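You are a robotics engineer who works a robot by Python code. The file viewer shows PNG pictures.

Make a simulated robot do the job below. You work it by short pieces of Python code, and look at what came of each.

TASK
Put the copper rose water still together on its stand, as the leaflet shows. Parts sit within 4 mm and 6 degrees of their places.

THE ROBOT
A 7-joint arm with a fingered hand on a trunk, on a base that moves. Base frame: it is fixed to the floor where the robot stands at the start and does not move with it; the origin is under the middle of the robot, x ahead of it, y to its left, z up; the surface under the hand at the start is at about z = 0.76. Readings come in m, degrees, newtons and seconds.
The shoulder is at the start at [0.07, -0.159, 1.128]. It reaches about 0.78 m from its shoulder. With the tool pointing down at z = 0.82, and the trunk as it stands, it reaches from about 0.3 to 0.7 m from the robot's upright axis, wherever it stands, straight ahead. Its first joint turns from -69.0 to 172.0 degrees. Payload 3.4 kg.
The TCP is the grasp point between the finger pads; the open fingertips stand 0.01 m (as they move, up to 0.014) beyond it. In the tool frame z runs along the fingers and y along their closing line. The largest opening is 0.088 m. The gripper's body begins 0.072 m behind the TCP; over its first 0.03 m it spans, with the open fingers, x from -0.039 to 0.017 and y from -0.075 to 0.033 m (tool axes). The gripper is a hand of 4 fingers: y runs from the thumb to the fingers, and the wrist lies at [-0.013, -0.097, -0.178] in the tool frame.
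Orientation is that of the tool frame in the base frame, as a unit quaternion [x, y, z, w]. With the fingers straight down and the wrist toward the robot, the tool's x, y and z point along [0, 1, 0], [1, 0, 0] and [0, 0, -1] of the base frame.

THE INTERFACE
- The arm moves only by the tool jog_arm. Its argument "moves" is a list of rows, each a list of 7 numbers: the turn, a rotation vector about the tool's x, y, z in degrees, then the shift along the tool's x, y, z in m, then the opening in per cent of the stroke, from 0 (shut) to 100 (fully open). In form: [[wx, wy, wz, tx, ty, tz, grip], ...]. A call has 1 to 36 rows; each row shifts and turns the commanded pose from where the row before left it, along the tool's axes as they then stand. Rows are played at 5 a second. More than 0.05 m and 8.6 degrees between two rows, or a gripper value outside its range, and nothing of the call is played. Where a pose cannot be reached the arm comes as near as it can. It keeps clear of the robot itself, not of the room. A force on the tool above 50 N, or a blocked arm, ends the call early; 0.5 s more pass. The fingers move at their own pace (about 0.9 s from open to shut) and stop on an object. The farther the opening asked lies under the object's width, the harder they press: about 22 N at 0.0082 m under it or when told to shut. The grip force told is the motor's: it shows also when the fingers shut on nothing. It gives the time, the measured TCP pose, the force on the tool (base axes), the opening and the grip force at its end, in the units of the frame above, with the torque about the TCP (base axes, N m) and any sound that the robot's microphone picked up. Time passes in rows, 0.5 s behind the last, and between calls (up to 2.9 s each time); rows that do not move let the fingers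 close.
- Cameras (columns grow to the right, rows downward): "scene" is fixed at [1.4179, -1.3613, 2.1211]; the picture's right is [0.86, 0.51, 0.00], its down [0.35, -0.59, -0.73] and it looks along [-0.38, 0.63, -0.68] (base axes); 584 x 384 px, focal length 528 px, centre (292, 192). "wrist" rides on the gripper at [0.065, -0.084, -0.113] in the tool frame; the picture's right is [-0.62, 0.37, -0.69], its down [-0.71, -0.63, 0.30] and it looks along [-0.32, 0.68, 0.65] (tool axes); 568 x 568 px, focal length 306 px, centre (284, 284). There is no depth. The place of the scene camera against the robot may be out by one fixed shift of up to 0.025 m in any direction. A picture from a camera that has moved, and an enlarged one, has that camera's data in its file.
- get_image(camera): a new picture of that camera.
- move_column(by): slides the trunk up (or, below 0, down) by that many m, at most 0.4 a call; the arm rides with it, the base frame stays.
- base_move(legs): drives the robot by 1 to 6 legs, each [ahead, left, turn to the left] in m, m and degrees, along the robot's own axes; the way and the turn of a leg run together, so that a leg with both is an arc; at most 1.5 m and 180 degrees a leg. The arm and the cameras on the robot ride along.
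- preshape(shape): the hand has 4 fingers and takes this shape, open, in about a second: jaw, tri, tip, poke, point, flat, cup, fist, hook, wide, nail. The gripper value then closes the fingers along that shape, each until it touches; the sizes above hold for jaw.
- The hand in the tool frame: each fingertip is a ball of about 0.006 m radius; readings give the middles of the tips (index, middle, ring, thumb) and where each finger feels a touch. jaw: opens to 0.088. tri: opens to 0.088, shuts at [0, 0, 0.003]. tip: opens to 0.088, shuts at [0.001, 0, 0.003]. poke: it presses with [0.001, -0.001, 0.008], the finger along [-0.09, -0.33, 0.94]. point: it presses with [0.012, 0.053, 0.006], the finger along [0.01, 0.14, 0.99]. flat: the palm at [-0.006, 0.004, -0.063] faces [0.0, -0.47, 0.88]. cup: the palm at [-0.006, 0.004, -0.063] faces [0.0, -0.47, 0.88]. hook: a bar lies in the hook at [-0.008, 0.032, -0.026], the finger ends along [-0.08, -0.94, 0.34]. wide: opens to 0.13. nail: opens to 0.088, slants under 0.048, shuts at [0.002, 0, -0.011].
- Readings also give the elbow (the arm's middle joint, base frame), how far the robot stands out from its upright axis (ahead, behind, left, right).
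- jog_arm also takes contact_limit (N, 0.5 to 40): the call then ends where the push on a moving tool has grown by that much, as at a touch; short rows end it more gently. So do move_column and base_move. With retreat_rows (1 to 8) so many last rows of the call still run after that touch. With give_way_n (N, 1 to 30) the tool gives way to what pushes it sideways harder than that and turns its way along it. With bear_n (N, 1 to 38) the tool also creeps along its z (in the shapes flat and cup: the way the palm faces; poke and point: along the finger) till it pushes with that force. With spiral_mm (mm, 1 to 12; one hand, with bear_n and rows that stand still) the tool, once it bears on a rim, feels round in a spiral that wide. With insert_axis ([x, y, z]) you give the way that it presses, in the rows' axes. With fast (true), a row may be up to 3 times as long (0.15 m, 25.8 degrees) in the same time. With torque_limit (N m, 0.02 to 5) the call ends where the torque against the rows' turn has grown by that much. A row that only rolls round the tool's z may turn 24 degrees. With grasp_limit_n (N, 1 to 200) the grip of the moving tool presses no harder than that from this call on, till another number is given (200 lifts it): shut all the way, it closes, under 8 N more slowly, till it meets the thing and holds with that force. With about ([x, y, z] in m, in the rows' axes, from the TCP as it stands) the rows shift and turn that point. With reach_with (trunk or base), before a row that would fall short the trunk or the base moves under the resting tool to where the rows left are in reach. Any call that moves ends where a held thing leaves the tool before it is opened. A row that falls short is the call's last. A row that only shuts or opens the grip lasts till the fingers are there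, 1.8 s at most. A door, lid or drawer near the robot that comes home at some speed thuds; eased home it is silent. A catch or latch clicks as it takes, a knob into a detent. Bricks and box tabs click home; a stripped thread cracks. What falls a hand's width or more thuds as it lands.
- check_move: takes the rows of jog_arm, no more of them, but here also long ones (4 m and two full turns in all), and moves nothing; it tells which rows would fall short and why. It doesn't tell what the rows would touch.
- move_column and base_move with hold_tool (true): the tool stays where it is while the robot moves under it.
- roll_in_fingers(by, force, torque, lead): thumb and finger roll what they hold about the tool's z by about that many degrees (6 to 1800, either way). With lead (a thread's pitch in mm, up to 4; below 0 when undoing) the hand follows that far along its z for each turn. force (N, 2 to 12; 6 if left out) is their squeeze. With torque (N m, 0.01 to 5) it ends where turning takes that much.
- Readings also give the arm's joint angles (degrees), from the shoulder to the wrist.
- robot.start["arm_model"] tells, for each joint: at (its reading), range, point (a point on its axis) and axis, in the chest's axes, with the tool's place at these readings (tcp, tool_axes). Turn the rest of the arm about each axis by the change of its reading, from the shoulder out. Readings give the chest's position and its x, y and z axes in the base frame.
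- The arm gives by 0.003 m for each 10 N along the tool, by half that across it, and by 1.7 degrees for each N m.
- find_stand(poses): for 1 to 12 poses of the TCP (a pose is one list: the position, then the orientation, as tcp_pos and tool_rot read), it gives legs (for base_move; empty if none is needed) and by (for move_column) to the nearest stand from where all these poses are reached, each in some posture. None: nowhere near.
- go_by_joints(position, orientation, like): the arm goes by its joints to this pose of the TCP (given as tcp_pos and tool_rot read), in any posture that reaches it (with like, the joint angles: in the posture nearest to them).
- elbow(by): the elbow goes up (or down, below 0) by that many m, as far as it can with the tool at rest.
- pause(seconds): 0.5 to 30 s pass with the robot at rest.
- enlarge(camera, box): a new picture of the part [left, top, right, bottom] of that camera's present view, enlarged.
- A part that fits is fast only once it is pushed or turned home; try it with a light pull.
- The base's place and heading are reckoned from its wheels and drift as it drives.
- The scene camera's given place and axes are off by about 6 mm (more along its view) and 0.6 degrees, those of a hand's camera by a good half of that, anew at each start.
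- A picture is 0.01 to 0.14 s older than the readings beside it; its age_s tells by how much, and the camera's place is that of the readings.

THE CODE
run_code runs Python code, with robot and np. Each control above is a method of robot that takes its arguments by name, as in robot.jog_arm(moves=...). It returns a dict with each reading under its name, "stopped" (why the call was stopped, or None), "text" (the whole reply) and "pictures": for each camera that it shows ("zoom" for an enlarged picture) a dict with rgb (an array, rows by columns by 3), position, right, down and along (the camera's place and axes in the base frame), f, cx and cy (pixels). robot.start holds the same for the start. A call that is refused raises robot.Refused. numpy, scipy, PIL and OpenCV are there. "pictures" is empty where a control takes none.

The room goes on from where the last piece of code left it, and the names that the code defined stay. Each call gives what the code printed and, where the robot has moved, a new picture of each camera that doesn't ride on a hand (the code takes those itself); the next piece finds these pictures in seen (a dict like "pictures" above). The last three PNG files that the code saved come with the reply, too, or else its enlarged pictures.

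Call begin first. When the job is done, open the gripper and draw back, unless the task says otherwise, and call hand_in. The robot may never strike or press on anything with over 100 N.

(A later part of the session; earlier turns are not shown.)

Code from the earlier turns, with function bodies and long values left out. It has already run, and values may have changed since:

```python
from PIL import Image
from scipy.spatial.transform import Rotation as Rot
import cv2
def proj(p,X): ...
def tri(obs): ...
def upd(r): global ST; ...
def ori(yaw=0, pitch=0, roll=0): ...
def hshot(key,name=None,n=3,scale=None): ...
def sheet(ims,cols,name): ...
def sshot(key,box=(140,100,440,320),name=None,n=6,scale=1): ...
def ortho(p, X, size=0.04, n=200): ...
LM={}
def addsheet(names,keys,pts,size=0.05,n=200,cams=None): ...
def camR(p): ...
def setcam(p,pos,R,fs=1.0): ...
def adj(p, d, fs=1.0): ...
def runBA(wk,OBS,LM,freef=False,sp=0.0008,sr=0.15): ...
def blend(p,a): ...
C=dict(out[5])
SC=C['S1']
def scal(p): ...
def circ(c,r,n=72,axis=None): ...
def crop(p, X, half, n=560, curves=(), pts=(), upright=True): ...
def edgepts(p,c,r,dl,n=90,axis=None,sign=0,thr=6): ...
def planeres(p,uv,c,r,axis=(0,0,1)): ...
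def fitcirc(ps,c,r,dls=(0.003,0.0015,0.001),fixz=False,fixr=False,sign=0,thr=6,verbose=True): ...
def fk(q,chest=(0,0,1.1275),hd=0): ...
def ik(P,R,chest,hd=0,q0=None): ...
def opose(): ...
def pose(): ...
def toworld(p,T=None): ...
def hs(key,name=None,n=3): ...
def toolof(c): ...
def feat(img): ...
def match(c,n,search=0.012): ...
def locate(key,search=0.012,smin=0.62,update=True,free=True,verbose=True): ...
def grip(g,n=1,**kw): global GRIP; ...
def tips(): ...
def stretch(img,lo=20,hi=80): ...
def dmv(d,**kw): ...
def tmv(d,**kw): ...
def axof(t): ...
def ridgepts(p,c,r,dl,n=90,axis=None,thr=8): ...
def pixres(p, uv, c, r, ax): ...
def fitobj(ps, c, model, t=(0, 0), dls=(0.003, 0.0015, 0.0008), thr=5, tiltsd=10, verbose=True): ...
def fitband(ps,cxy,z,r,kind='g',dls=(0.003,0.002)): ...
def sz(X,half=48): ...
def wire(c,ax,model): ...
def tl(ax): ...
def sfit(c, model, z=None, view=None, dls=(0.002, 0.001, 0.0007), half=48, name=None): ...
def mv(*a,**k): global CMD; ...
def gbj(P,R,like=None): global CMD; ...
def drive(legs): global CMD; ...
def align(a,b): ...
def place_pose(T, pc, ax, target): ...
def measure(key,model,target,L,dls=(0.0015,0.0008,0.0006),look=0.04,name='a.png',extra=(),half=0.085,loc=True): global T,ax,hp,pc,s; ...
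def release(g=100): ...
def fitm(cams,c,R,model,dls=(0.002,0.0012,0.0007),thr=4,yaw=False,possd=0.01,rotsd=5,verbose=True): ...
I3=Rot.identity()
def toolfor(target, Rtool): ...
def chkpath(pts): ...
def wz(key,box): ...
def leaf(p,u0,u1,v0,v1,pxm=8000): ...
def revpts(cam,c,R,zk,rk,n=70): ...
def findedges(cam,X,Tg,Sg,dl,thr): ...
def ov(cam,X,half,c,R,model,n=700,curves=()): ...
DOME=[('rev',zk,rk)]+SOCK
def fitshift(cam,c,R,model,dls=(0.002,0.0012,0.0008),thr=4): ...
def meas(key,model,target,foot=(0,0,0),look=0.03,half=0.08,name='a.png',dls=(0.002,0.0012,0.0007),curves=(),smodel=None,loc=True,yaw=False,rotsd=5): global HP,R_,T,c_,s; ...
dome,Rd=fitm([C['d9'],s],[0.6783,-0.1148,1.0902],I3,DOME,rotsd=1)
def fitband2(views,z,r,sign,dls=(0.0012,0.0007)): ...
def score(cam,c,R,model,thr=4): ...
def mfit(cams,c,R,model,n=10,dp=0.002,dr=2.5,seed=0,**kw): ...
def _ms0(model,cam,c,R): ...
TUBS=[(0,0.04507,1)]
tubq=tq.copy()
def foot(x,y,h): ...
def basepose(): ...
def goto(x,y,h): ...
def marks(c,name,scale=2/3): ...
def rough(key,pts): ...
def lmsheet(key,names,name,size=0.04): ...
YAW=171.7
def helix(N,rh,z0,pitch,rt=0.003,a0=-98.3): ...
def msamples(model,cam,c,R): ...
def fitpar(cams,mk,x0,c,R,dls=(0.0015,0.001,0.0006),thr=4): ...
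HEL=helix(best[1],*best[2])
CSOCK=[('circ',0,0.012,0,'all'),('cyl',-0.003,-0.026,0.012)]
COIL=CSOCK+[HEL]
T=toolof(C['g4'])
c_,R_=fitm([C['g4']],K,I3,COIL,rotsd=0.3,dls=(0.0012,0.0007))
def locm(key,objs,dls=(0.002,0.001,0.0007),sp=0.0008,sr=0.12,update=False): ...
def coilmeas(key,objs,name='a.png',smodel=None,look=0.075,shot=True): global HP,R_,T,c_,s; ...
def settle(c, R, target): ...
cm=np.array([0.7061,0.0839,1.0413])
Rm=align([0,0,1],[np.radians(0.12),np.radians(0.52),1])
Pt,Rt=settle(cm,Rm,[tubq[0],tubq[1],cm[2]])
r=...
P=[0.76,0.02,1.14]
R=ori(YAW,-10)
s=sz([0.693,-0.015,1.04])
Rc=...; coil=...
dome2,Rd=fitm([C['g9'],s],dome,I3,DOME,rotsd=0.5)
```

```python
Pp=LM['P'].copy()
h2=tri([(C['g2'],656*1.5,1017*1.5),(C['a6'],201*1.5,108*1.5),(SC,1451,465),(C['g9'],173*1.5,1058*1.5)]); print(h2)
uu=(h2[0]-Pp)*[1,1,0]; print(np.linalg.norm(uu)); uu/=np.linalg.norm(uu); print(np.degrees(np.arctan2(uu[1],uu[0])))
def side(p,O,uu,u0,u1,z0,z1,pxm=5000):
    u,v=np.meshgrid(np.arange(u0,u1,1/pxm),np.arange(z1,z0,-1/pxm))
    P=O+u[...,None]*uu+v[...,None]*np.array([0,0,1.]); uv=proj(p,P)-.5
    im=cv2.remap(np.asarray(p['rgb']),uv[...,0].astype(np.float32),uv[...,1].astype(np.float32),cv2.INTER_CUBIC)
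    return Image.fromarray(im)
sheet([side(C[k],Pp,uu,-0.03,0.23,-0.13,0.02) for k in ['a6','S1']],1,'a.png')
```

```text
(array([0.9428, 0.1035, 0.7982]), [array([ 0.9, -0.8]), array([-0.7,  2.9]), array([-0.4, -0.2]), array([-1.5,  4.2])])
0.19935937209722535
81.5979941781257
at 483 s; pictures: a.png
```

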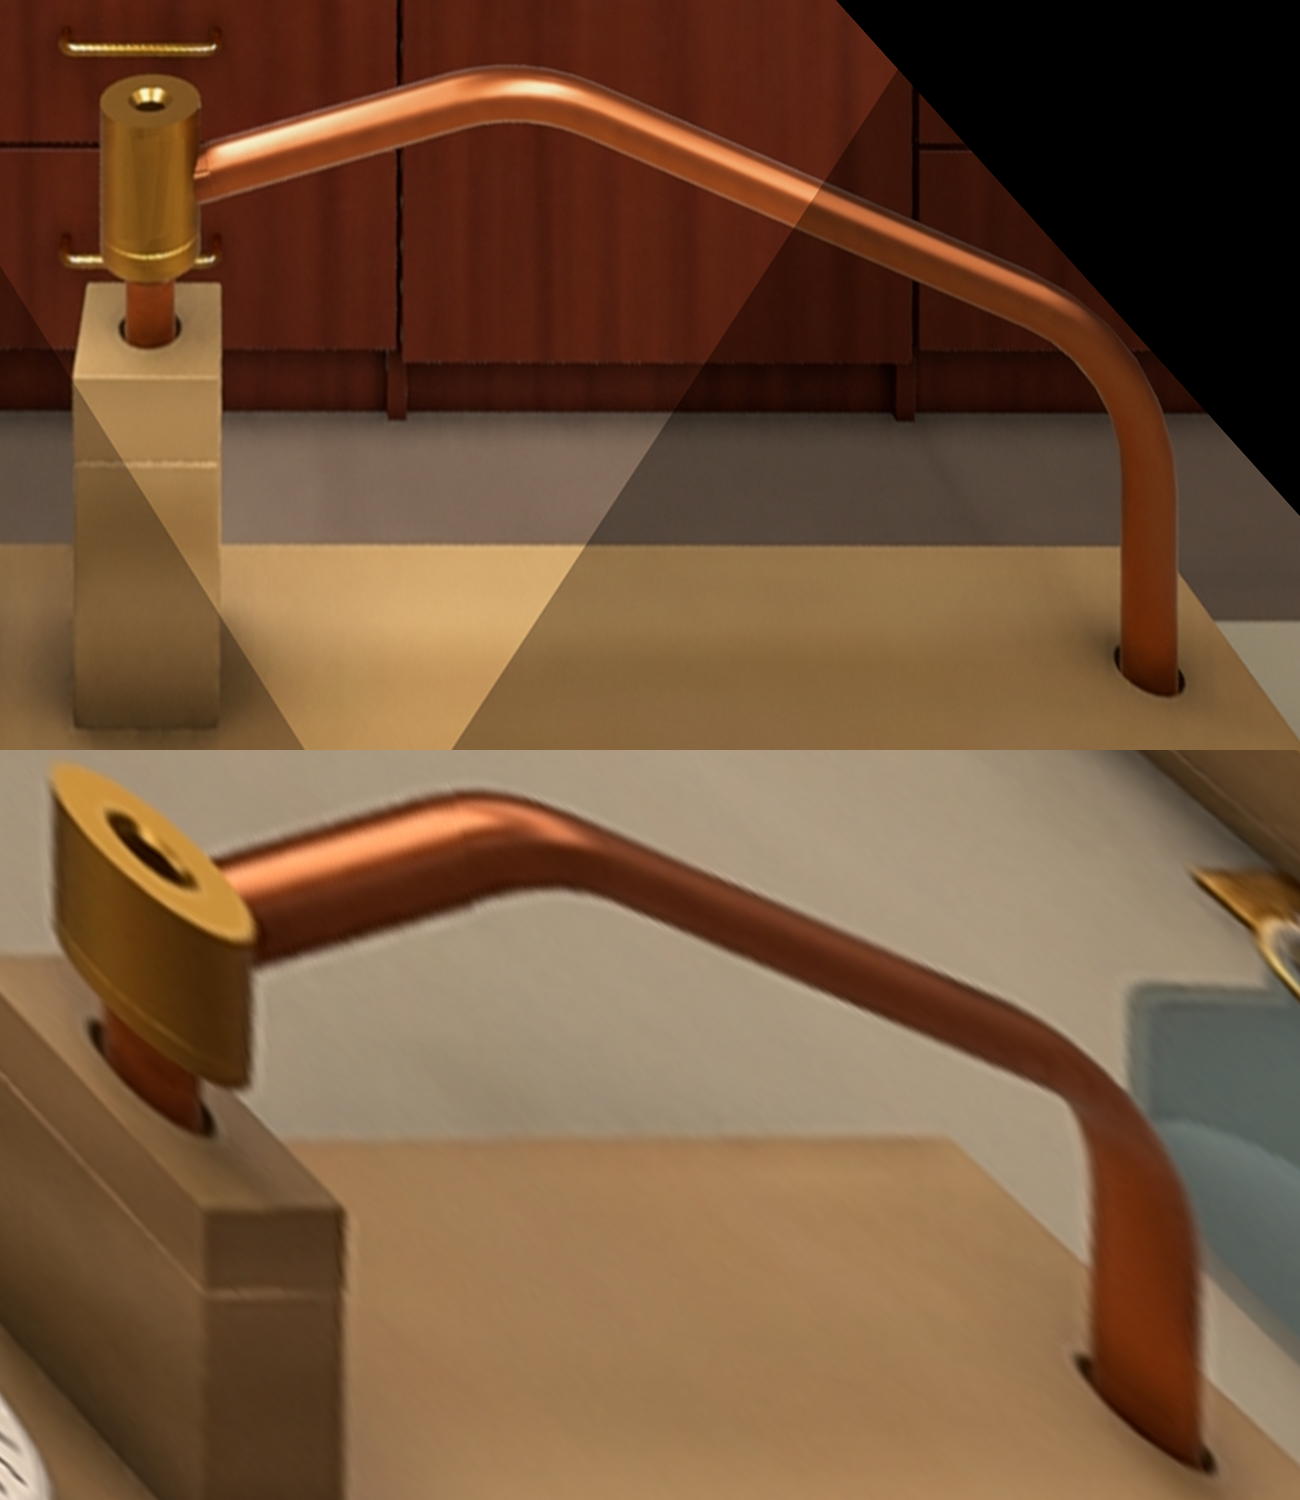

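```python
def PL(u,z): return uu*u+np.array([0,0,z])
def pipem(y):
    V=np.array([PL(0.014,y[0]),PL(0.058,y[1])]); V2=np.array([PL(0.095,y[2]),PL(0.172,y[3])])
    return [('cyl',V[0],V[1],y[4]),('cyl',V2[0],V2[1],y[4]),('cyl',PL(y[5],-0.080),PL(y[5],-0.108),y[4]),('circ',0,0.01,0,'all'),('cyl',-0.003,-0.029,0.01)]
cams=[C[k] for k in ['a6','a8','S1','f4','b1','a1']]
y,sc=fitpar(cams,pipem,[-0.0143,-0.0018,-0.0043,-0.039,0.0048,0.2],Pp,I3); print(y,sc)
PIPE=pipem(y); py=y
apex=Pp+PL(0.077,0.0005)
CMD=toolof(C['g9'])
path=[([0.90,0.0,1.12],ori(YAW)),([apex[0],apex[1],1.0],ori(YAW)),([apex[0],apex[1],0.94],ori(YAW))]
assert chkpath(path)
for P,R in path: mv(P,R,step=0.025,hold=2,grip=40)
hs('p1','a.png'); locate('p1',free=False); T=toolof(C['p1']); s=sz(apex-[0,0,0.04])
c_,R_=fitm([C['p1']],Pp,I3,PIPE,rotsd=0.3,yaw=True)
d=T[1].inv().apply(c_+R_.apply(PL(0.077,0.0005))-T[0]); print('apex in tool',d*1000)
sheet([ov(q,Pp+PL(0.09,-0.05),0.13,c_,R_,PIPE) for q in (C['p1'],s)],2,'b.png')
```

```text
[-0.0144 -0.0018 -0.0042 -0.039   0.0045  0.2   ] 0.44251678727056515
t 485.4 world [ 0.8999 -0.0014  1.1192] err [-0.1 -1.4 -0.8] deg 0.29 F [-0.05, 0.34, 0.02] T [0.0, -0.03, 0.02] open 0.0339 gf 0.1 q [149, 43, 51, 125, -90, -62, 77] stop None
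    ["joints allow a turn about the tool's z of: [160.0, -210.0]"]
t 487.3 world [ 0.9253 -0.0194  0.9981] err [ 0.4 -1.9 -1.9] deg 0.29 F [-0.36, 0.4, 0.15] T [-0.02, 0.03, 0.01] open 0.0339 gf 0.2 q [137, 38, 44, 136, -117, -57, 104] stop None
    ["joints allow a turn about the tool's z of: [150.0, -40.0]"]
t 488.8 world [ 0.9225 -0.0158  0.9396] err [-2.4  1.8 -0.4] deg 0.29 F [-0.3, 0.59, 0.25] T [-0.01, -0.01, -0.01] open 0.0339 gf 0.0 q [126, 36, 40, 135, -131, -58, 112] stop None
    ["joints allow a turn about the tool's z of: [150.0, -180.0]"]
matches {'C2': (0.74, [np.float64(-0.2), np.float64(1.1)]), 'L1': (0.87, [np.float64(-0.9), np.float64(1.1)]), 'P': (0.64, [np.float64(-0.7), np.float64(1.3)]), 'G': (0.71, [np.float64(-1.0), np.float64(2.1)])}
shift mm [ 0.21 -0.64] yaw -0.003 noise [-0.82 -0.08 -0.2 ] [0.01 0.03 0.01] res {'C2': 1.6, 'L1': 0.3, 'P': 0.4, 'G': 0.8}
fit [ 0.9134 -0.0937  0.9113] axis deg [-0.07 -0.2 ] [[(44, 0.27), (28, 0.24), (26, 0.31), (32, 0.02), (24, 0.04)]]
apex in tool [ 0.6035 -1.4154 27.5055]
at 489 s; pictures: scene, a.png, b.png
```

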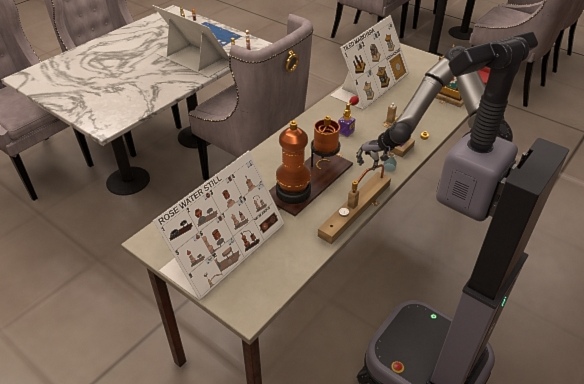

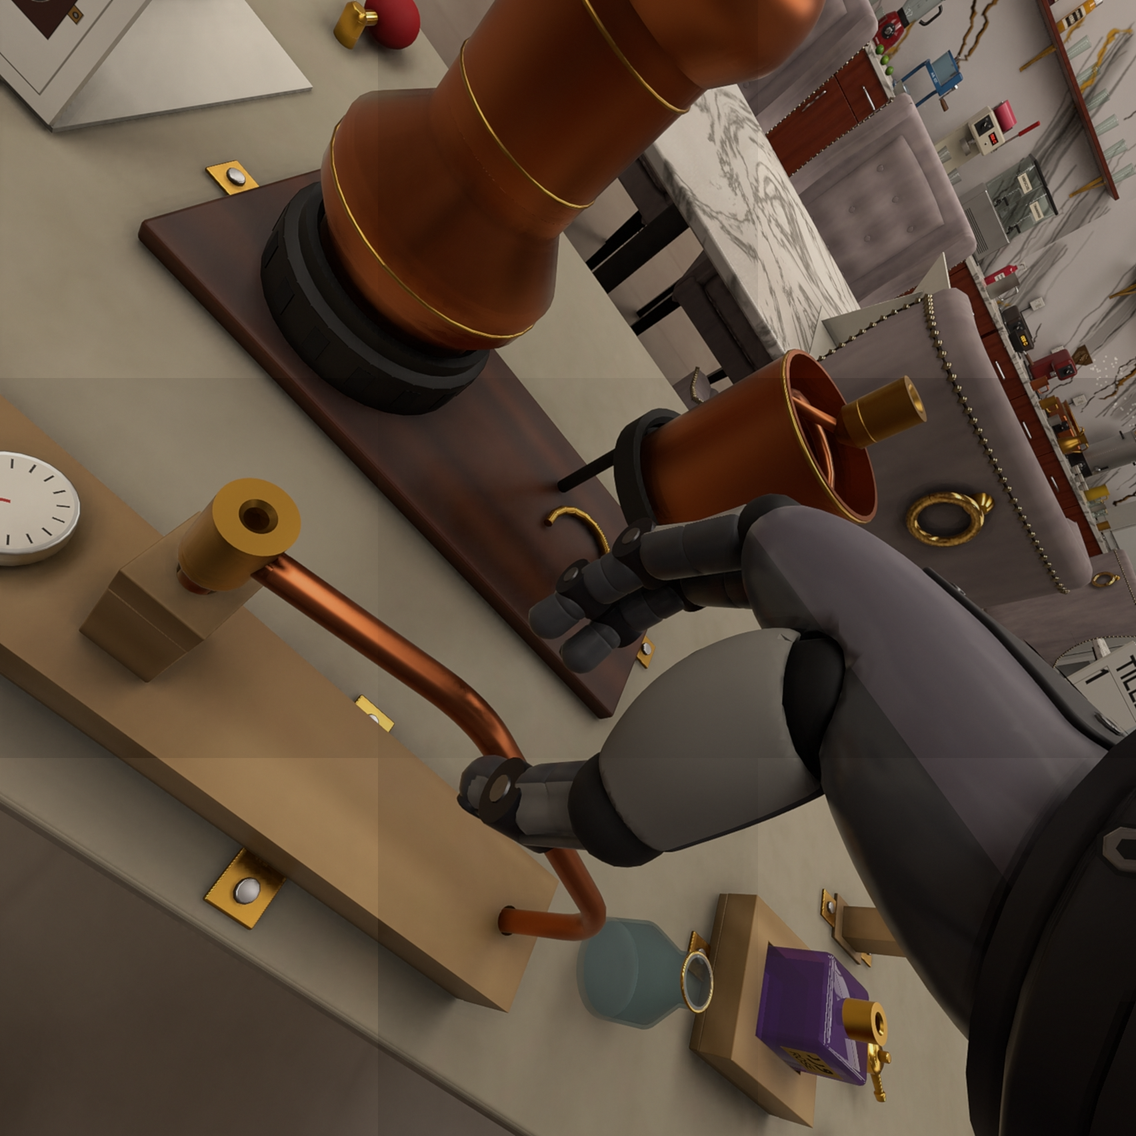

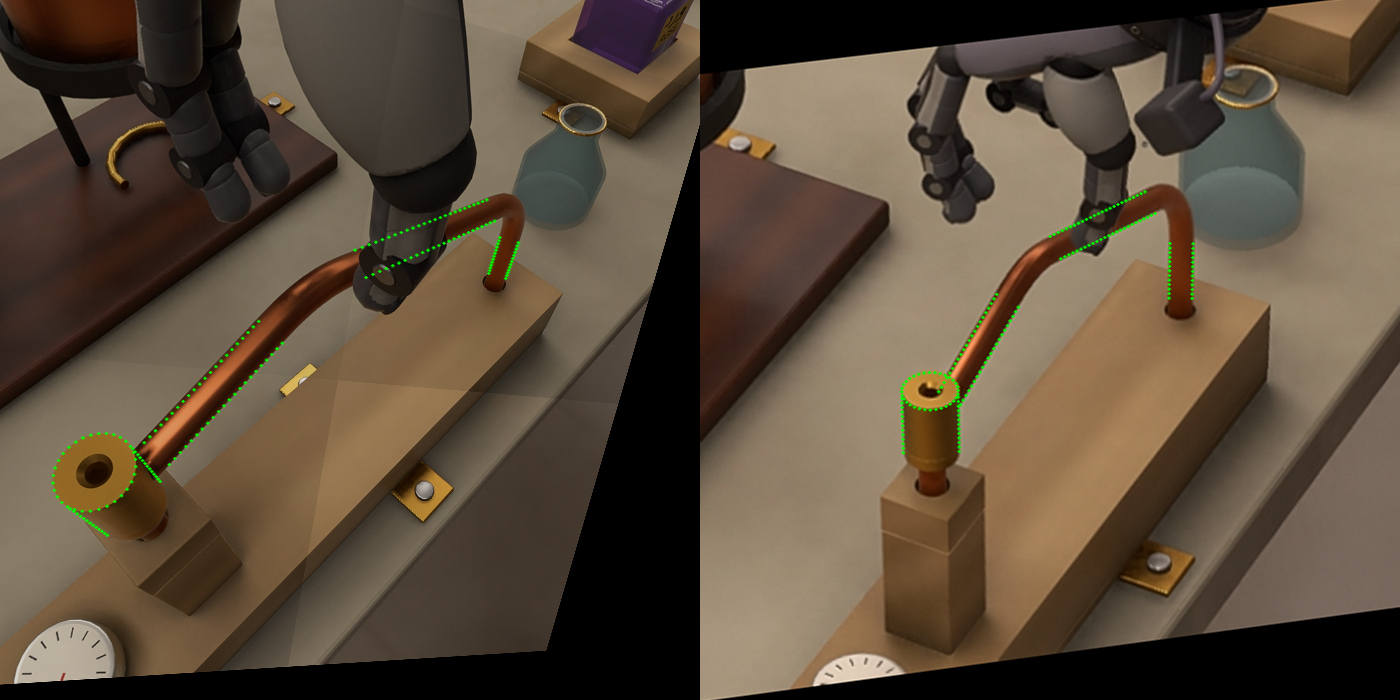

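```python
py[4]=0.00478; PIPE=pipem(py)
c_,R_=fitm([C['p1']],c_,R_,PIPE,rotsd=0.3,yaw=True,dls=(0.0008,))
d=T[1].inv().apply(c_+R_.apply(PL(0.077,0.0005))-T[0]); print('apex in tool',d*1000)
tmv([d[0],d[1],0],quiet=True)
r=tmv([0,0,d[2]-0.002],step=0.005,contact_limit=3,hold=2); tips()
assert not r['stopped']
grip(0,grasp_limit_n=6); tips()
r=grip(0,n=4,grasp_limit_n=18); tips(); print(r.get('mean force'))
HP=(CMD[1].inv().apply(PL(-0.077,-0.0005))+[0,0,0.002],CMD[1].inv())
e=meas('p2',PIPE,Pp,look=-0.04,half=0.13,loc=False,yaw=True,name=None)
r=dmv([0,0,0.008],step=0.002,ease=False,contact_limit=5,hold=3); tips()
e=meas('p3',PIPE,Pp,look=-0.04,half=0.13,loc=False,yaw=True,name=None)
def pview(key,name='a.png',extra=()):
    X=c_+R_.apply(PL(0.09,-0.06)); sheet([ov(q,X,0.135,c_,R_,PIPE+list(extra),n=800) for q in (C[key],sz(X))],2,name)
pview('p3')
```

```text
fit [ 0.913  -0.0937  0.911 ] axis deg [-0.08 -0.36] [[(44, 0.2), (29, 0.18), (26, 0.08), (32, 0.11), (23, 0.06)]]
apex in tool [ 0.7078 -1.0665 27.6657]
t 491.5 world [ 0.9244 -0.0199  0.914 ] err [-1.5 -1.5 -0.3] deg 0.29 F [-0.45, 0.09, -0.37] T [0.02, 0.02, 0.03] open 0.0339 gf 0.0 q [121, 34, 40, 133, -137, -59, 116] stop None
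    ["joints allow a turn about the tool's z of: [90.0, -180.0]"]
open 0.0339 gf 0.0 [[6.5, 23.5, 2.9], [-6.9, 24.5, 4.3], [-21.1, -6.5, -46.3], [0.0, -25.3, 2.0]] {}
open 0.0034 gf 6.1 [[7.6, 7.1, 3.2], [-6.6, 7.5, 2.9], [-20.5, -5.7, -47.1], [0.1, -9.6, 2.6]] {'touch': [[0.0081, 0.0039, 0.0], [-0.0068, 0.0035, 0.0004], None, [0.0, -0.0049, 0.0]]}
open 0.0001 gf 18.4 [[7.6, 3.9, 3.1], [-6.2, 0.9, 0.8], [-21.9, -3.6, -55.2], [1.8, -2.6, 1.1]] {'touch': [[0.0095, 0.0066, -0.0103], None, None, [0.0007, -0.0013, -0.003]]}
[-0.03, 0.22, -0.09]
fit [ 0.9163 -0.0936  0.9166] axis deg [-2.39  2.65] [[(13, 0.07), (18, 0.39), (26, 0.04), (12, 0.22), (16, 0.35)]]
shiftfit n 111 med 0.16
scene-wrist mm [0.29 0.91 0.85]
foot-target mm [2.87 1.01 5.58] in tool [75.  -2.8 -2.9] [-2.04  2.93]
t 496.3 world [ 0.924  -0.0194  0.9204] err [-1.9 -1.  -1.9] deg 0.29 F [0.26, 0.25, -1.25] T [-0.02, 0.01, 0.0] open 0.0001 gf 18.4 q [122, 34, 40, 134, -135, -58, 115] stop None
    ['touch: [[0.0079, 0.0065, -0.0111], -, -, -]', "joints allow a turn about the tool's z of: [90.0, -180.0]"]
open 0.0001 gf 18.4 [[7.5, 3.8, 2.9], [-6.6, 0.0, 0.3], [-21.9, -3.6, -55.2], [1.7, -1.1, 1.2]] {'touch': [[0.0079, 0.0065, -0.0111], None, None, None]}
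fit [ 0.911  -0.0924  0.9133] axis deg [-7.6   1.56] [[(22, 0.28), (5, 0.31), (26, 0.11), (11, 0.34), (15, 0.02)]]
shiftfit n 106 med 0.28
scene-wrist mm [-0.07  0.1   0.13]
foot-target mm [-2.76  1.41  1.56] in tool [75.   2.3  7. ] [-0.25  7.91]
at 496 s; pictures: scene, a.png
```

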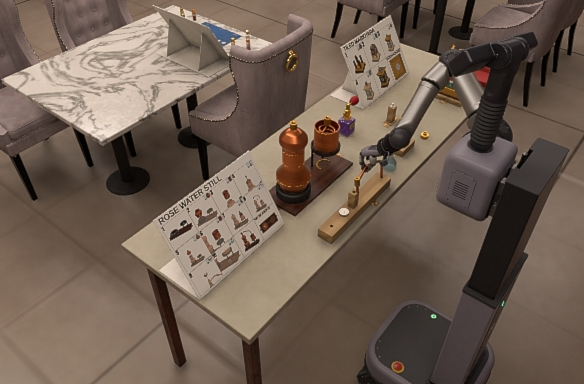

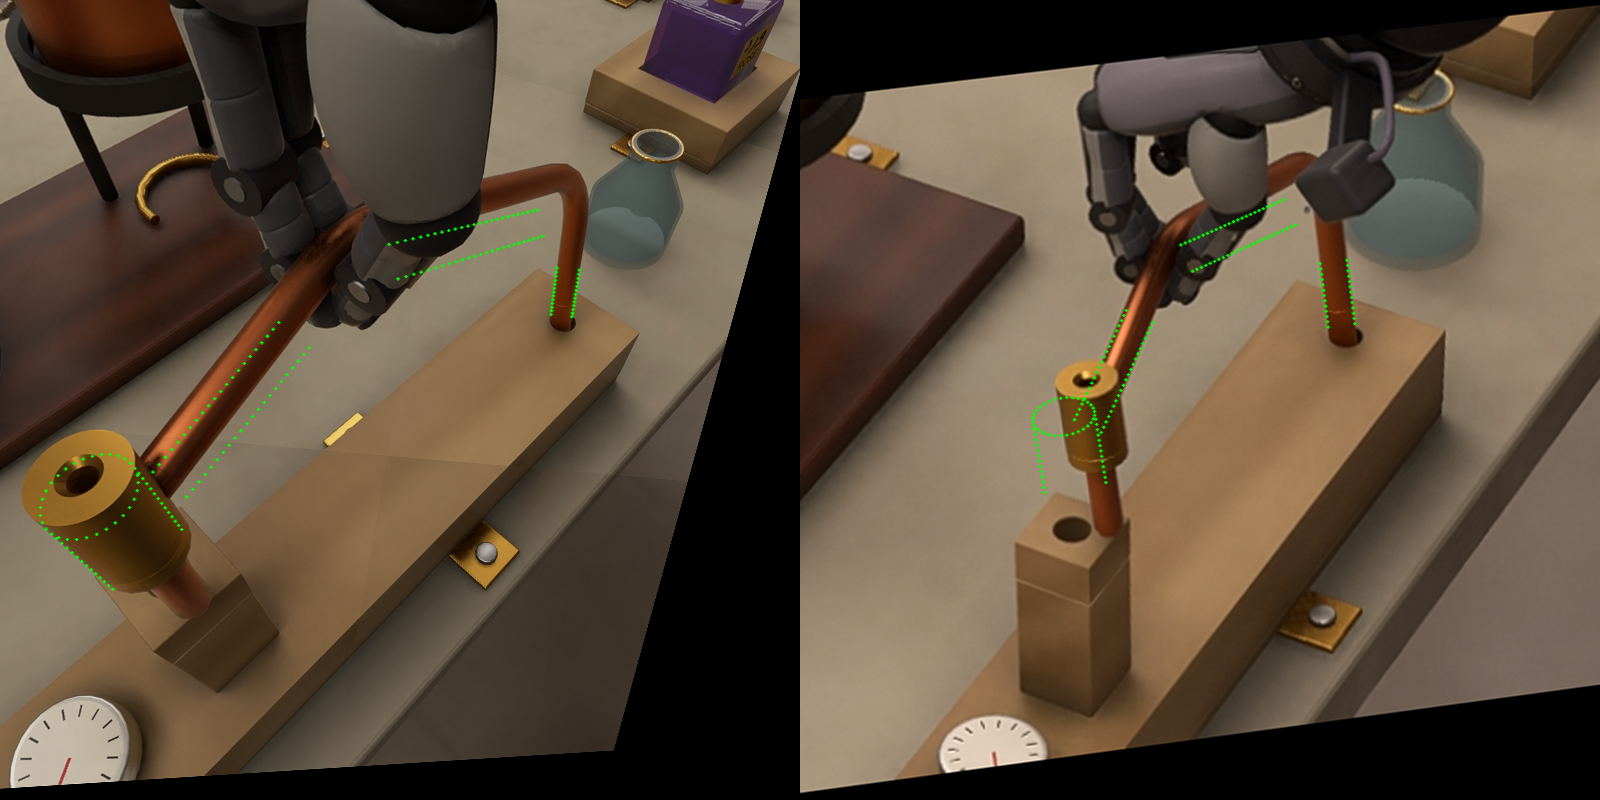

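```python
X=c_+R_.apply(PL(0.09,-0.06)); s=sz(X); qw=crop(C['p3'],X,0.135,800); qs=crop(s,X,0.135,800)
A=tri([(qw,80,477),(qs,287,380)]); B=tri([(qw,188,600),(qs,309,527)]); D_=tri([(qw,563,319),(qs,543,338)]); E_=tri([(qw,566,306),(qs,539,311)]); print(A,B,D_,sep='\n')
print('peg1 len',np.linalg.norm(A[0]-B[0]))
az=(A[0]-B[0])/np.linalg.norm(A[0]-B[0]); v=D_[0]-A[0]; print('peg2',v@az,np.linalg.norm(v-az*(v@az)))
R0_=Rot.align_vectors([B[0]-A[0],v],[PL(0,-0.059),PL(0.2,-0.131)])[0]
c_,R_=mfit([C['p3'],s],A[0],R0_,PIPE,n=5,dp=0.001,dr=1,yaw=True); print(R_.as_rotvec(degrees=True))
T=toolof(C['p3']); HP=(T[1].inv().apply(c_-T[0]),T[1].inv()*R_); print('apex in tool',T[1].inv().apply(c_+R_.apply(PL(0.075,0.001))-T[0])*1000)
ims=[]
for nm,u,Ls in (('p1',0,(0.058,0.062)),('p2',0.2,(0.128,0.132))):
    for L in Ls: ims.append(crop(s,c_+R_.apply(PL(u,-L+0.005)),0.02,350,curves=[circ(c_+R_.apply(PL(u,-L)),0.0032,24)])['im'])
sheet(ims,4,'b.png'); pview('p3')
```

```text
(array([ 0.919 , -0.0921,  0.9311]), [array([0.1, 0.2]), array([-0.1, -0.1])])
(array([ 0.926 , -0.0941,  0.8722]), [array([1.9, 1.8]), array([-1.7, -1. ])])
(array([0.9381, 0.1165, 0.7866]), [array([-1.3,  0. ]), array([ 1.7, -0.4])])
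peg1 len 0.059414223884163925
peg2 -0.13867938491395526 0.21342541467318532
score 162.0
fit [ 0.9186 -0.0921  0.9313] axis deg [-7.38  1.2 ] [[(44, 0.25), (29, 0.2), (26, 0.1), (32, 0.07), (26, 0.07)], [(43, 0.14), (30, 0.43), (25, 0.03), (32, 0.25), (26, 0.18)]]
[-1.648  -7.3223  6.8602]
apex in tool [ -0.8388   3.9601 -10.9676]
at 496 s; pictures: b.png, a.png
```

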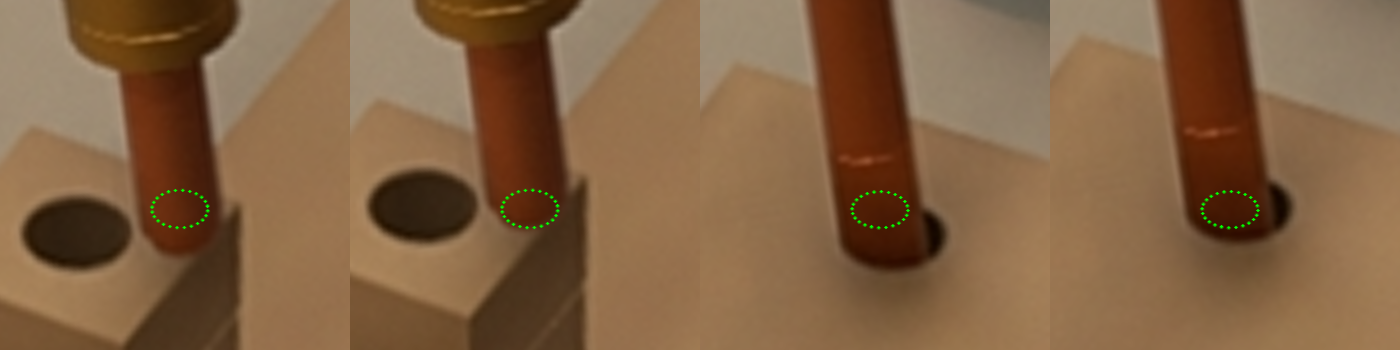

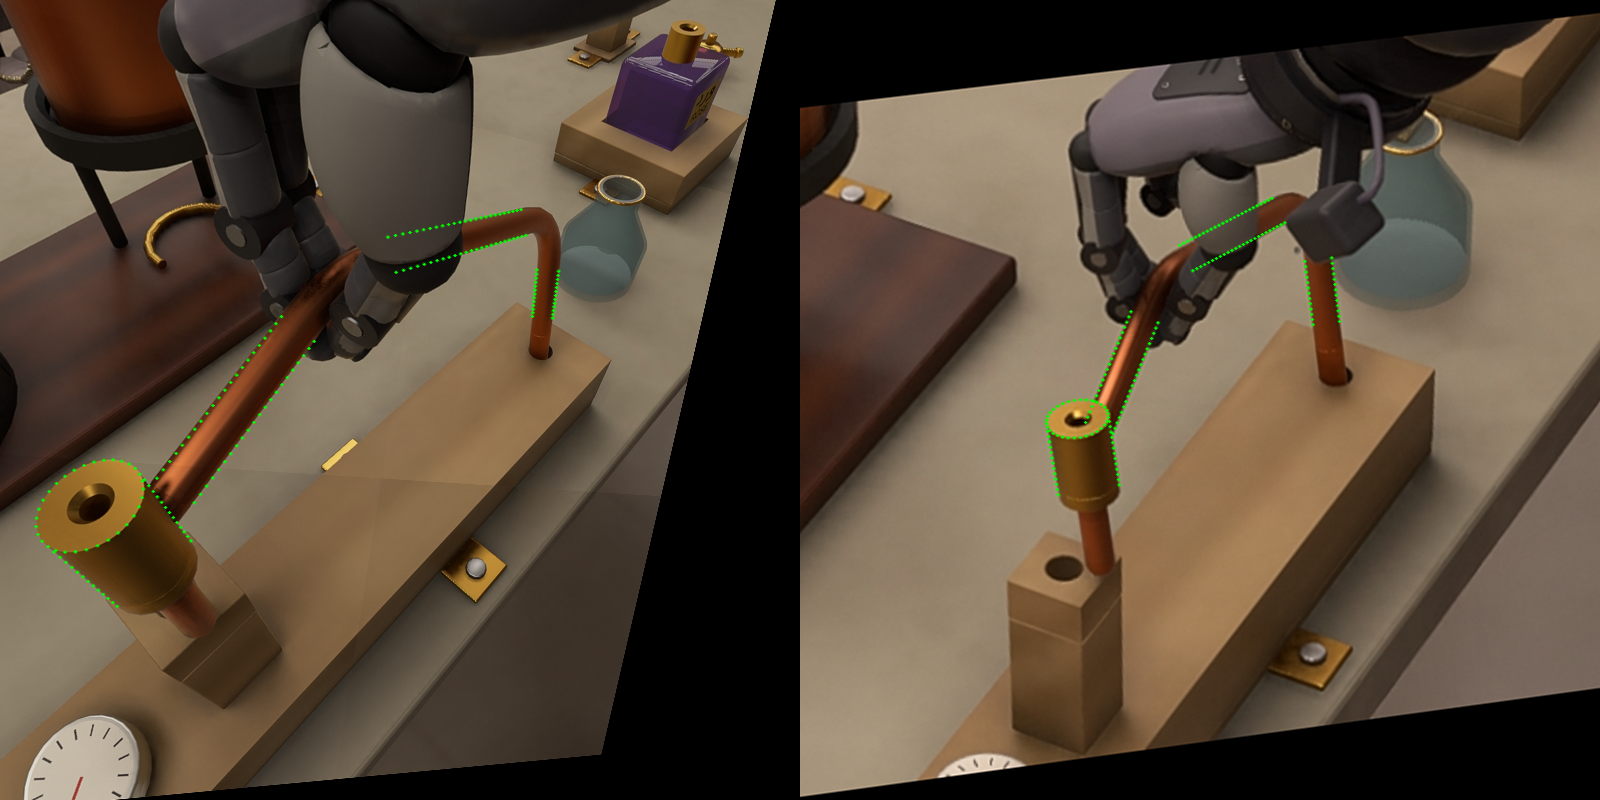

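```python
L1,L2=0.062,0.149
PEGS=[('cyl',-0.036,-0.056,0.00478)]
def pipemeas(key,name='a.png',both=True,n=4,model=None,loc=True,objs=None,dp=0.0015,dr=1.5):
    global T,c_,R_,HP,s
    model=model or PIPE
    hs(key)
    if loc: locate(key,free=False,verbose=False)
    if objs: locm(key,objs)
    T=toolof(C[key]); c0,R0_=T[0]+T[1].apply(HP[0]),T[1]*HP[1]; X=c0+R0_.apply(PL(0.1,-0.07)); s=sz(X,half=52)
    c_,R_=mfit([C[key],s] if both else [C[key]],c0,R0_,model,n=n,dp=dp,dr=dr,yaw=True,dls=(0.004,0.002,0.001))
    HP=(T[1].inv().apply(c_-T[0]),T[1].inv()*R_)
    print('rot deg',np.round(R_.as_rotvec(degrees=True),2),'apex in tool',np.round(T[1].inv().apply(c_+R_.apply(PL(0.075,0.001))-T[0])*1000,1),'rel rot',np.round((R_*(T[1]*ori(YAW).inv()).inv()).as_rotvec(degrees=True),2))
    print('tip1',c_+R_.apply(PL(0,-L1)),'tip2',c_+R_.apply(PL(0.2,-L2)))
    if name: sheet([ov(q,X,0.135,c_,R_,model,n=750) for q in (C[key],s)],2,name)
def pipeto(cT,RT,frac=1.0,pivot=None,**kw):
    # move the hand rigidly with the pipe so that it gets pose (cT,RT)
    Q=Rot.from_rotvec((RT*R_.inv()).as_rotvec()*frac); pv=PL(0.1,-0.07) if pivot is None else pivot
    a=c_+R_.apply(pv); b=a+(cT+RT.apply(pv)-a)*frac
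    return mv(b+Q.apply(T[0]-a),Q*T[1],frm=T,**kw)
pipeto(Pp+[0,0,0.021],I3,frac=0.6,pivot=PL(0.2,-0.135),step=0.002,astep=1.0,hold=4,contact_limit=4); tips()
pipemeas('p4')
```

```text
t 499.1 world [ 0.925  -0.0214  0.9221] err [-0.8 -1.4  0.6] deg 0.35 F [0.11, 0.28, -0.9] T [-0.02, 0.01, -0.03] open 0.0001 gf 17.8 q [120, 32, 41, 136, -139, -66, 123] stop None
    ['touch: [[0.0078, 0.0068, -0.0113], -, -, -]', "joints allow a turn about the tool's z of: [80.0, -180.0]"]
open 0.0001 gf 17.8 [[7.5, 3.8, 2.9], [-6.6, 0.0, 0.3], [-21.9, -3.6, -55.2], [1.7, -1.1, 1.2]] {'touch': [[0.0078, 0.0068, -0.0113], None, None, None]}
score 153.3
fit [ 0.9168 -0.0938  0.9332] axis deg [-3.41  0.58] [[(44, 0.22), (29, 0.21), (26, 0.08), (32, 0.06), (26, 0.08)], [(43, 0.1), (21, 0.2), (15, 0.17), (32, 0.28), (26, 0.22)]]
rot deg [-0.68 -3.39  3.26] apex in tool [ -0.8   4.1 -11. ] rel rot [-1.44 -7.83  7.2 ]
tip1 [ 0.9205 -0.0945  0.8713] tip2 [0.9436 0.1038 0.7835]
at 499 s; pictures: scene, a.png
```

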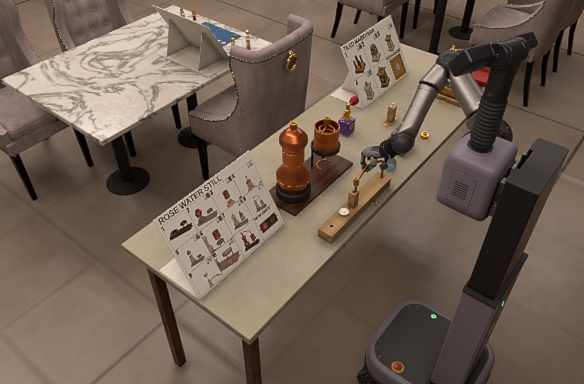

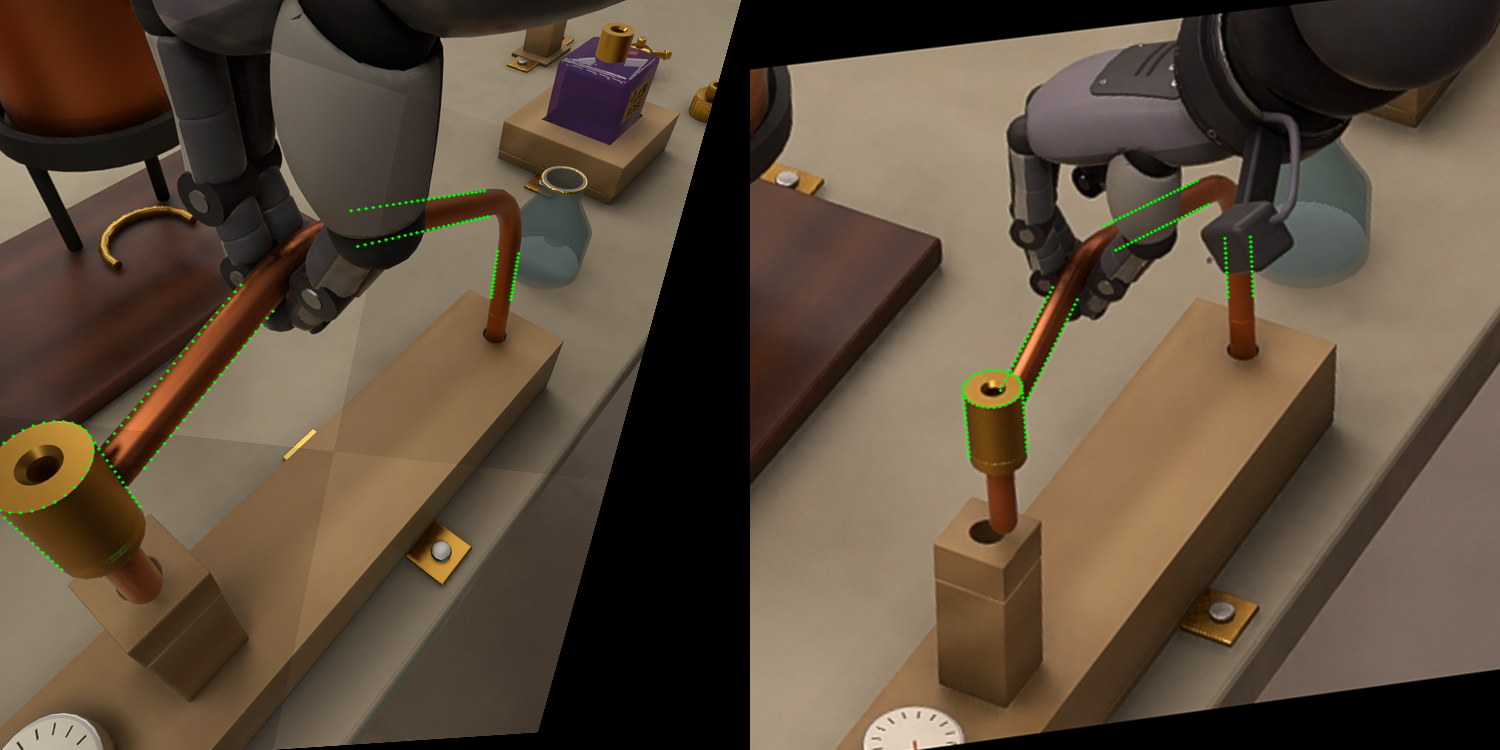

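```python
pipeto(Pp+[0,0,0.021],I3,frac=1.0,pivot=PL(0.2,-0.135),step=0.002,astep=1.0,hold=4,contact_limit=4); tips()
pipemeas('p5',n=2)
```

```text
t 501.5 world [ 0.9257 -0.022   0.9216] err [-1.2 -1.  -0.7] deg 0.21 F [-0.03, -0.23, -1.11] T [0.02, 0.01, 0.03] open 0.0001 gf 17.9 q [118, 30, 42, 137, -142, -72, 129] stop None
    ['touch: [[0.0077, 0.0071, -0.0111], -, -, -]', "joints allow a turn about the tool's z of: [70.0, -180.0]"]
open 0.0001 gf 17.9 [[7.5, 3.8, 2.9], [-6.6, 0.0, 0.3], [-21.9, -3.6, -55.2], [1.7, -1.1, 1.2]] {'touch': [[0.0077, 0.0071, -0.0111], None, None, None]}
score 135.0
fit [ 0.9138 -0.0938  0.9328] axis deg [-0.03  0.03] [[(39, 0.29), (28, 0.19), (26, 0.11), (32, 0.06), (26, 0.04)], [(43, 0.1), (32, 0.48), (8, 0.56), (32, 0.39), (26, 0.2)]]
rot deg [-0.03 -0.03 -0.04] apex in tool [ -0.9   3.9 -11.2] rel rot [-1.25 -7.95  7.19]
tip1 [ 0.9138 -0.0938  0.8708] tip2 [0.9432 0.1039 0.7837]
at 502 s; pictures: scene, a.png
```

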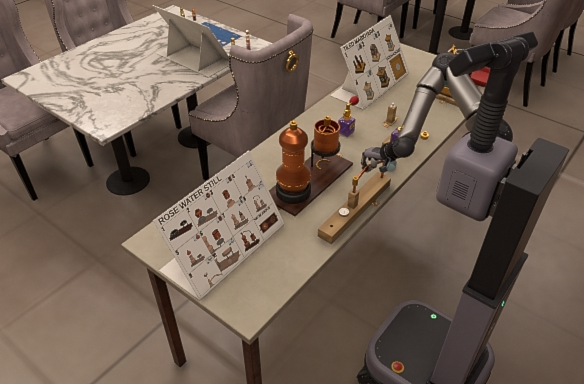

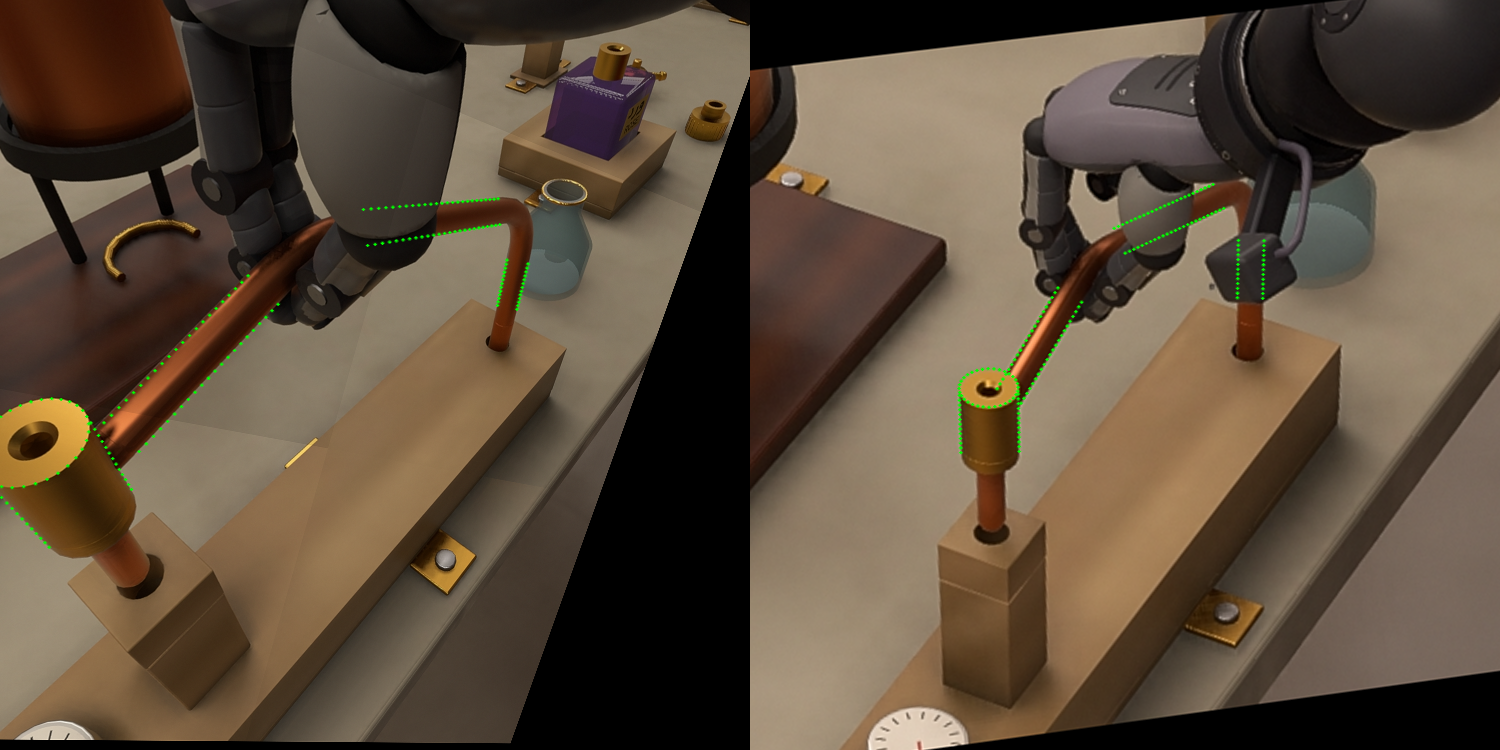

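```python
CMD=T
r=dmv([0,0,0.025],step=0.002,ease=False,hold=4,contact_limit=4); tips()
upd(robot.pause(seconds=3))
pipemeas('p6',n=5,dr=3)
ims=[]
for nm,u,Ls in (('p1',0,(0.060,0.062)),('p2',0.2,(0.145,0.149))):
    for L in Ls: ims.append(crop(s,c_+R_.apply(PL(u,-L+0.005)),0.02,350,curves=[circ(c_+R_.apply(PL(u,-L)),0.0028,24)])['im'])
sheet(ims,4,'b.png')
```

```text
t 505.1 world [ 0.9259 -0.0214  0.9462] err [-0.8 -0.3 -1. ] deg 0.07 F [-0.25, -0.07, -0.68] T [-0.03, -0.01, -0.01] open 0.0001 gf 17.5 q [123, 32, 43, 138, -137, -71, 126] stop None
    ['touch: [[0.0078, 0.0069, -0.0122], -, -, -]', "joints allow a turn about the tool's z of: [70.0, -180.0]"]
open 0.0001 gf 17.5 [[7.5, 3.8, 2.9], [-6.6, 0.0, 0.3], [-21.9, -3.6, -55.2], [1.5, -1.0, -0.1]] {'touch': [[0.0078, 0.0069, -0.0122], None, None, None]}
score 77.0
fit [ 0.9136 -0.0938  0.9589] axis deg [1.08 2.16] [[(31, 0.1), (29, 0.34), (13, 0.2), (14, 0.34), (22, 0.34)], [(26, 0.13), (38, 0.35), (11, 0.47), (21, 0.64), (26, 0.18)]]
rot deg [-2.18  1.04 -2.01] apex in tool [-0.7  0.4 -9.8] rel rot [-3.45 -6.74  5.42]
tip1 [ 0.9125 -0.0962  0.897 ] tip2 [0.9469 0.0971 0.802 ]
at 508 s; pictures: scene, a.png, b.png
```

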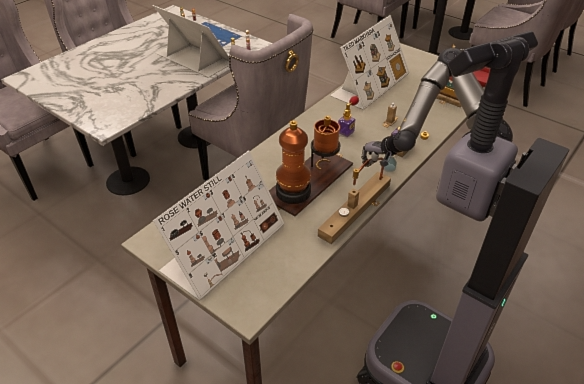

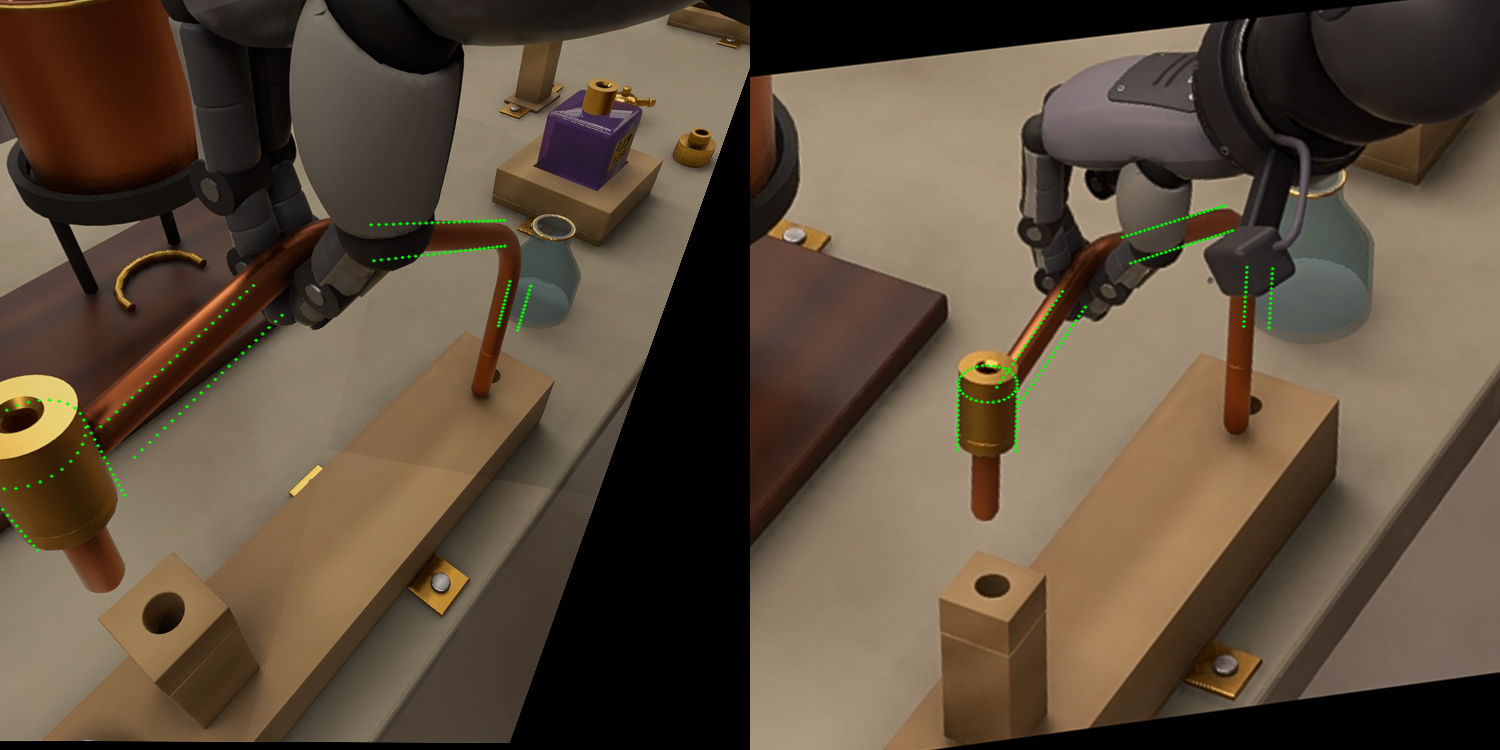

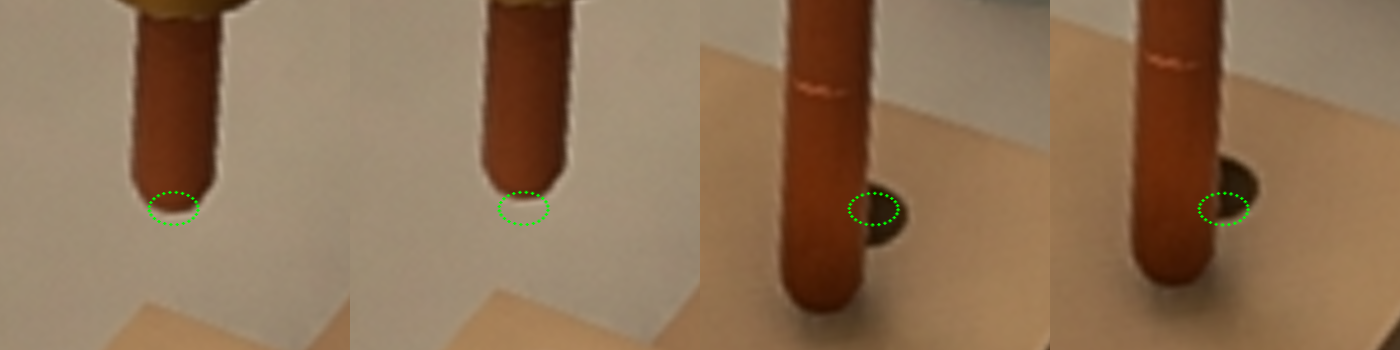

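```python
L1,L2=0.060,0.147
PIPE2=PIPE+[('cyl',-0.037,-0.055,0.00478),('cyl',PL(0.2,-0.11),PL(0.2,-0.14),0.00478)]
nn=np.cross(uu,[0,0,1.])
Q=Rot.from_rotvec(nn*np.radians(-6)); ap=Pp+[0,0,0.046]+PL(0.075,0)
c_,R_=mfit([C['p6'],s],ap+Q.apply(PL(-0.075,0)),Q,PIPE2,n=10,dp=0.0015,dr=1.5,yaw=True,dls=(0.004,0.002,0.001))
T=toolof(C['p6']); HP=(T[1].inv().apply(c_-T[0]),T[1].inv()*R_)
H1=np.array([Pp[0],Pp[1],0.8658]); H2=Pp+PL(0.2,0); H2[2]=0.7984
def pstate(h1=None,h2=None):
    h1=H1 if h1 is None else h1; h2=H2 if h2 is None else h2
    B=np.array([uu,nn,[0,0,1.]]); rv=B@R_.as_rotvec(degrees=True)
    print('roll,pitch,yaw',np.round(rv,2),'tip1-hole (u,n,z)',np.round(B@(c_+R_.apply(PL(0,-L1))-h1)*1000,1),'tip2-hole',np.round(B@(c_+R_.apply(PL(0.2,-L2))-h2)*1000,1),'apex in tool',np.round(T[1].inv().apply(c_+R_.apply(PL(0.075,0.001))-T[0])*1000,1))
pstate(); X=c_+R_.apply(PL(0.1,-0.07)); sheet([ov(q,X,0.135,c_,R_,PIPE2,n=750) for q in (C['p6'],s)],2,'a.png')
r=upd(robot.pause(seconds=3)); print(r['mean force'],r['ft_torque'])
```

```text
score 216.9
fit [ 0.9132 -0.0925  0.9654] axis deg [-0.12  5.66] [[(44, 0.24), (30, 0.18), (26, 0.07), (32, 0.09), (26, 0.05), (14, 0.16), (30, 0.19)], [(44, 0.19), (35, 0.29), (20, 0.1), (32, 0.3), (26, 0.21), (18, 0.06), (30, 0.07)]]
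roll,pitch,yaw [-0.95 -5.59 -0.09] tip1-hole (u,n,z) [-4.8  0.4 39.9] tip2-hole [-14.2   2.3   1.3] apex in tool [ -1.3   3.9 -11.6]
[0.04, -0.07, -0.89] [0.02, 0.04, 0.02]
at 511 s; pictures: scene, a.png
```

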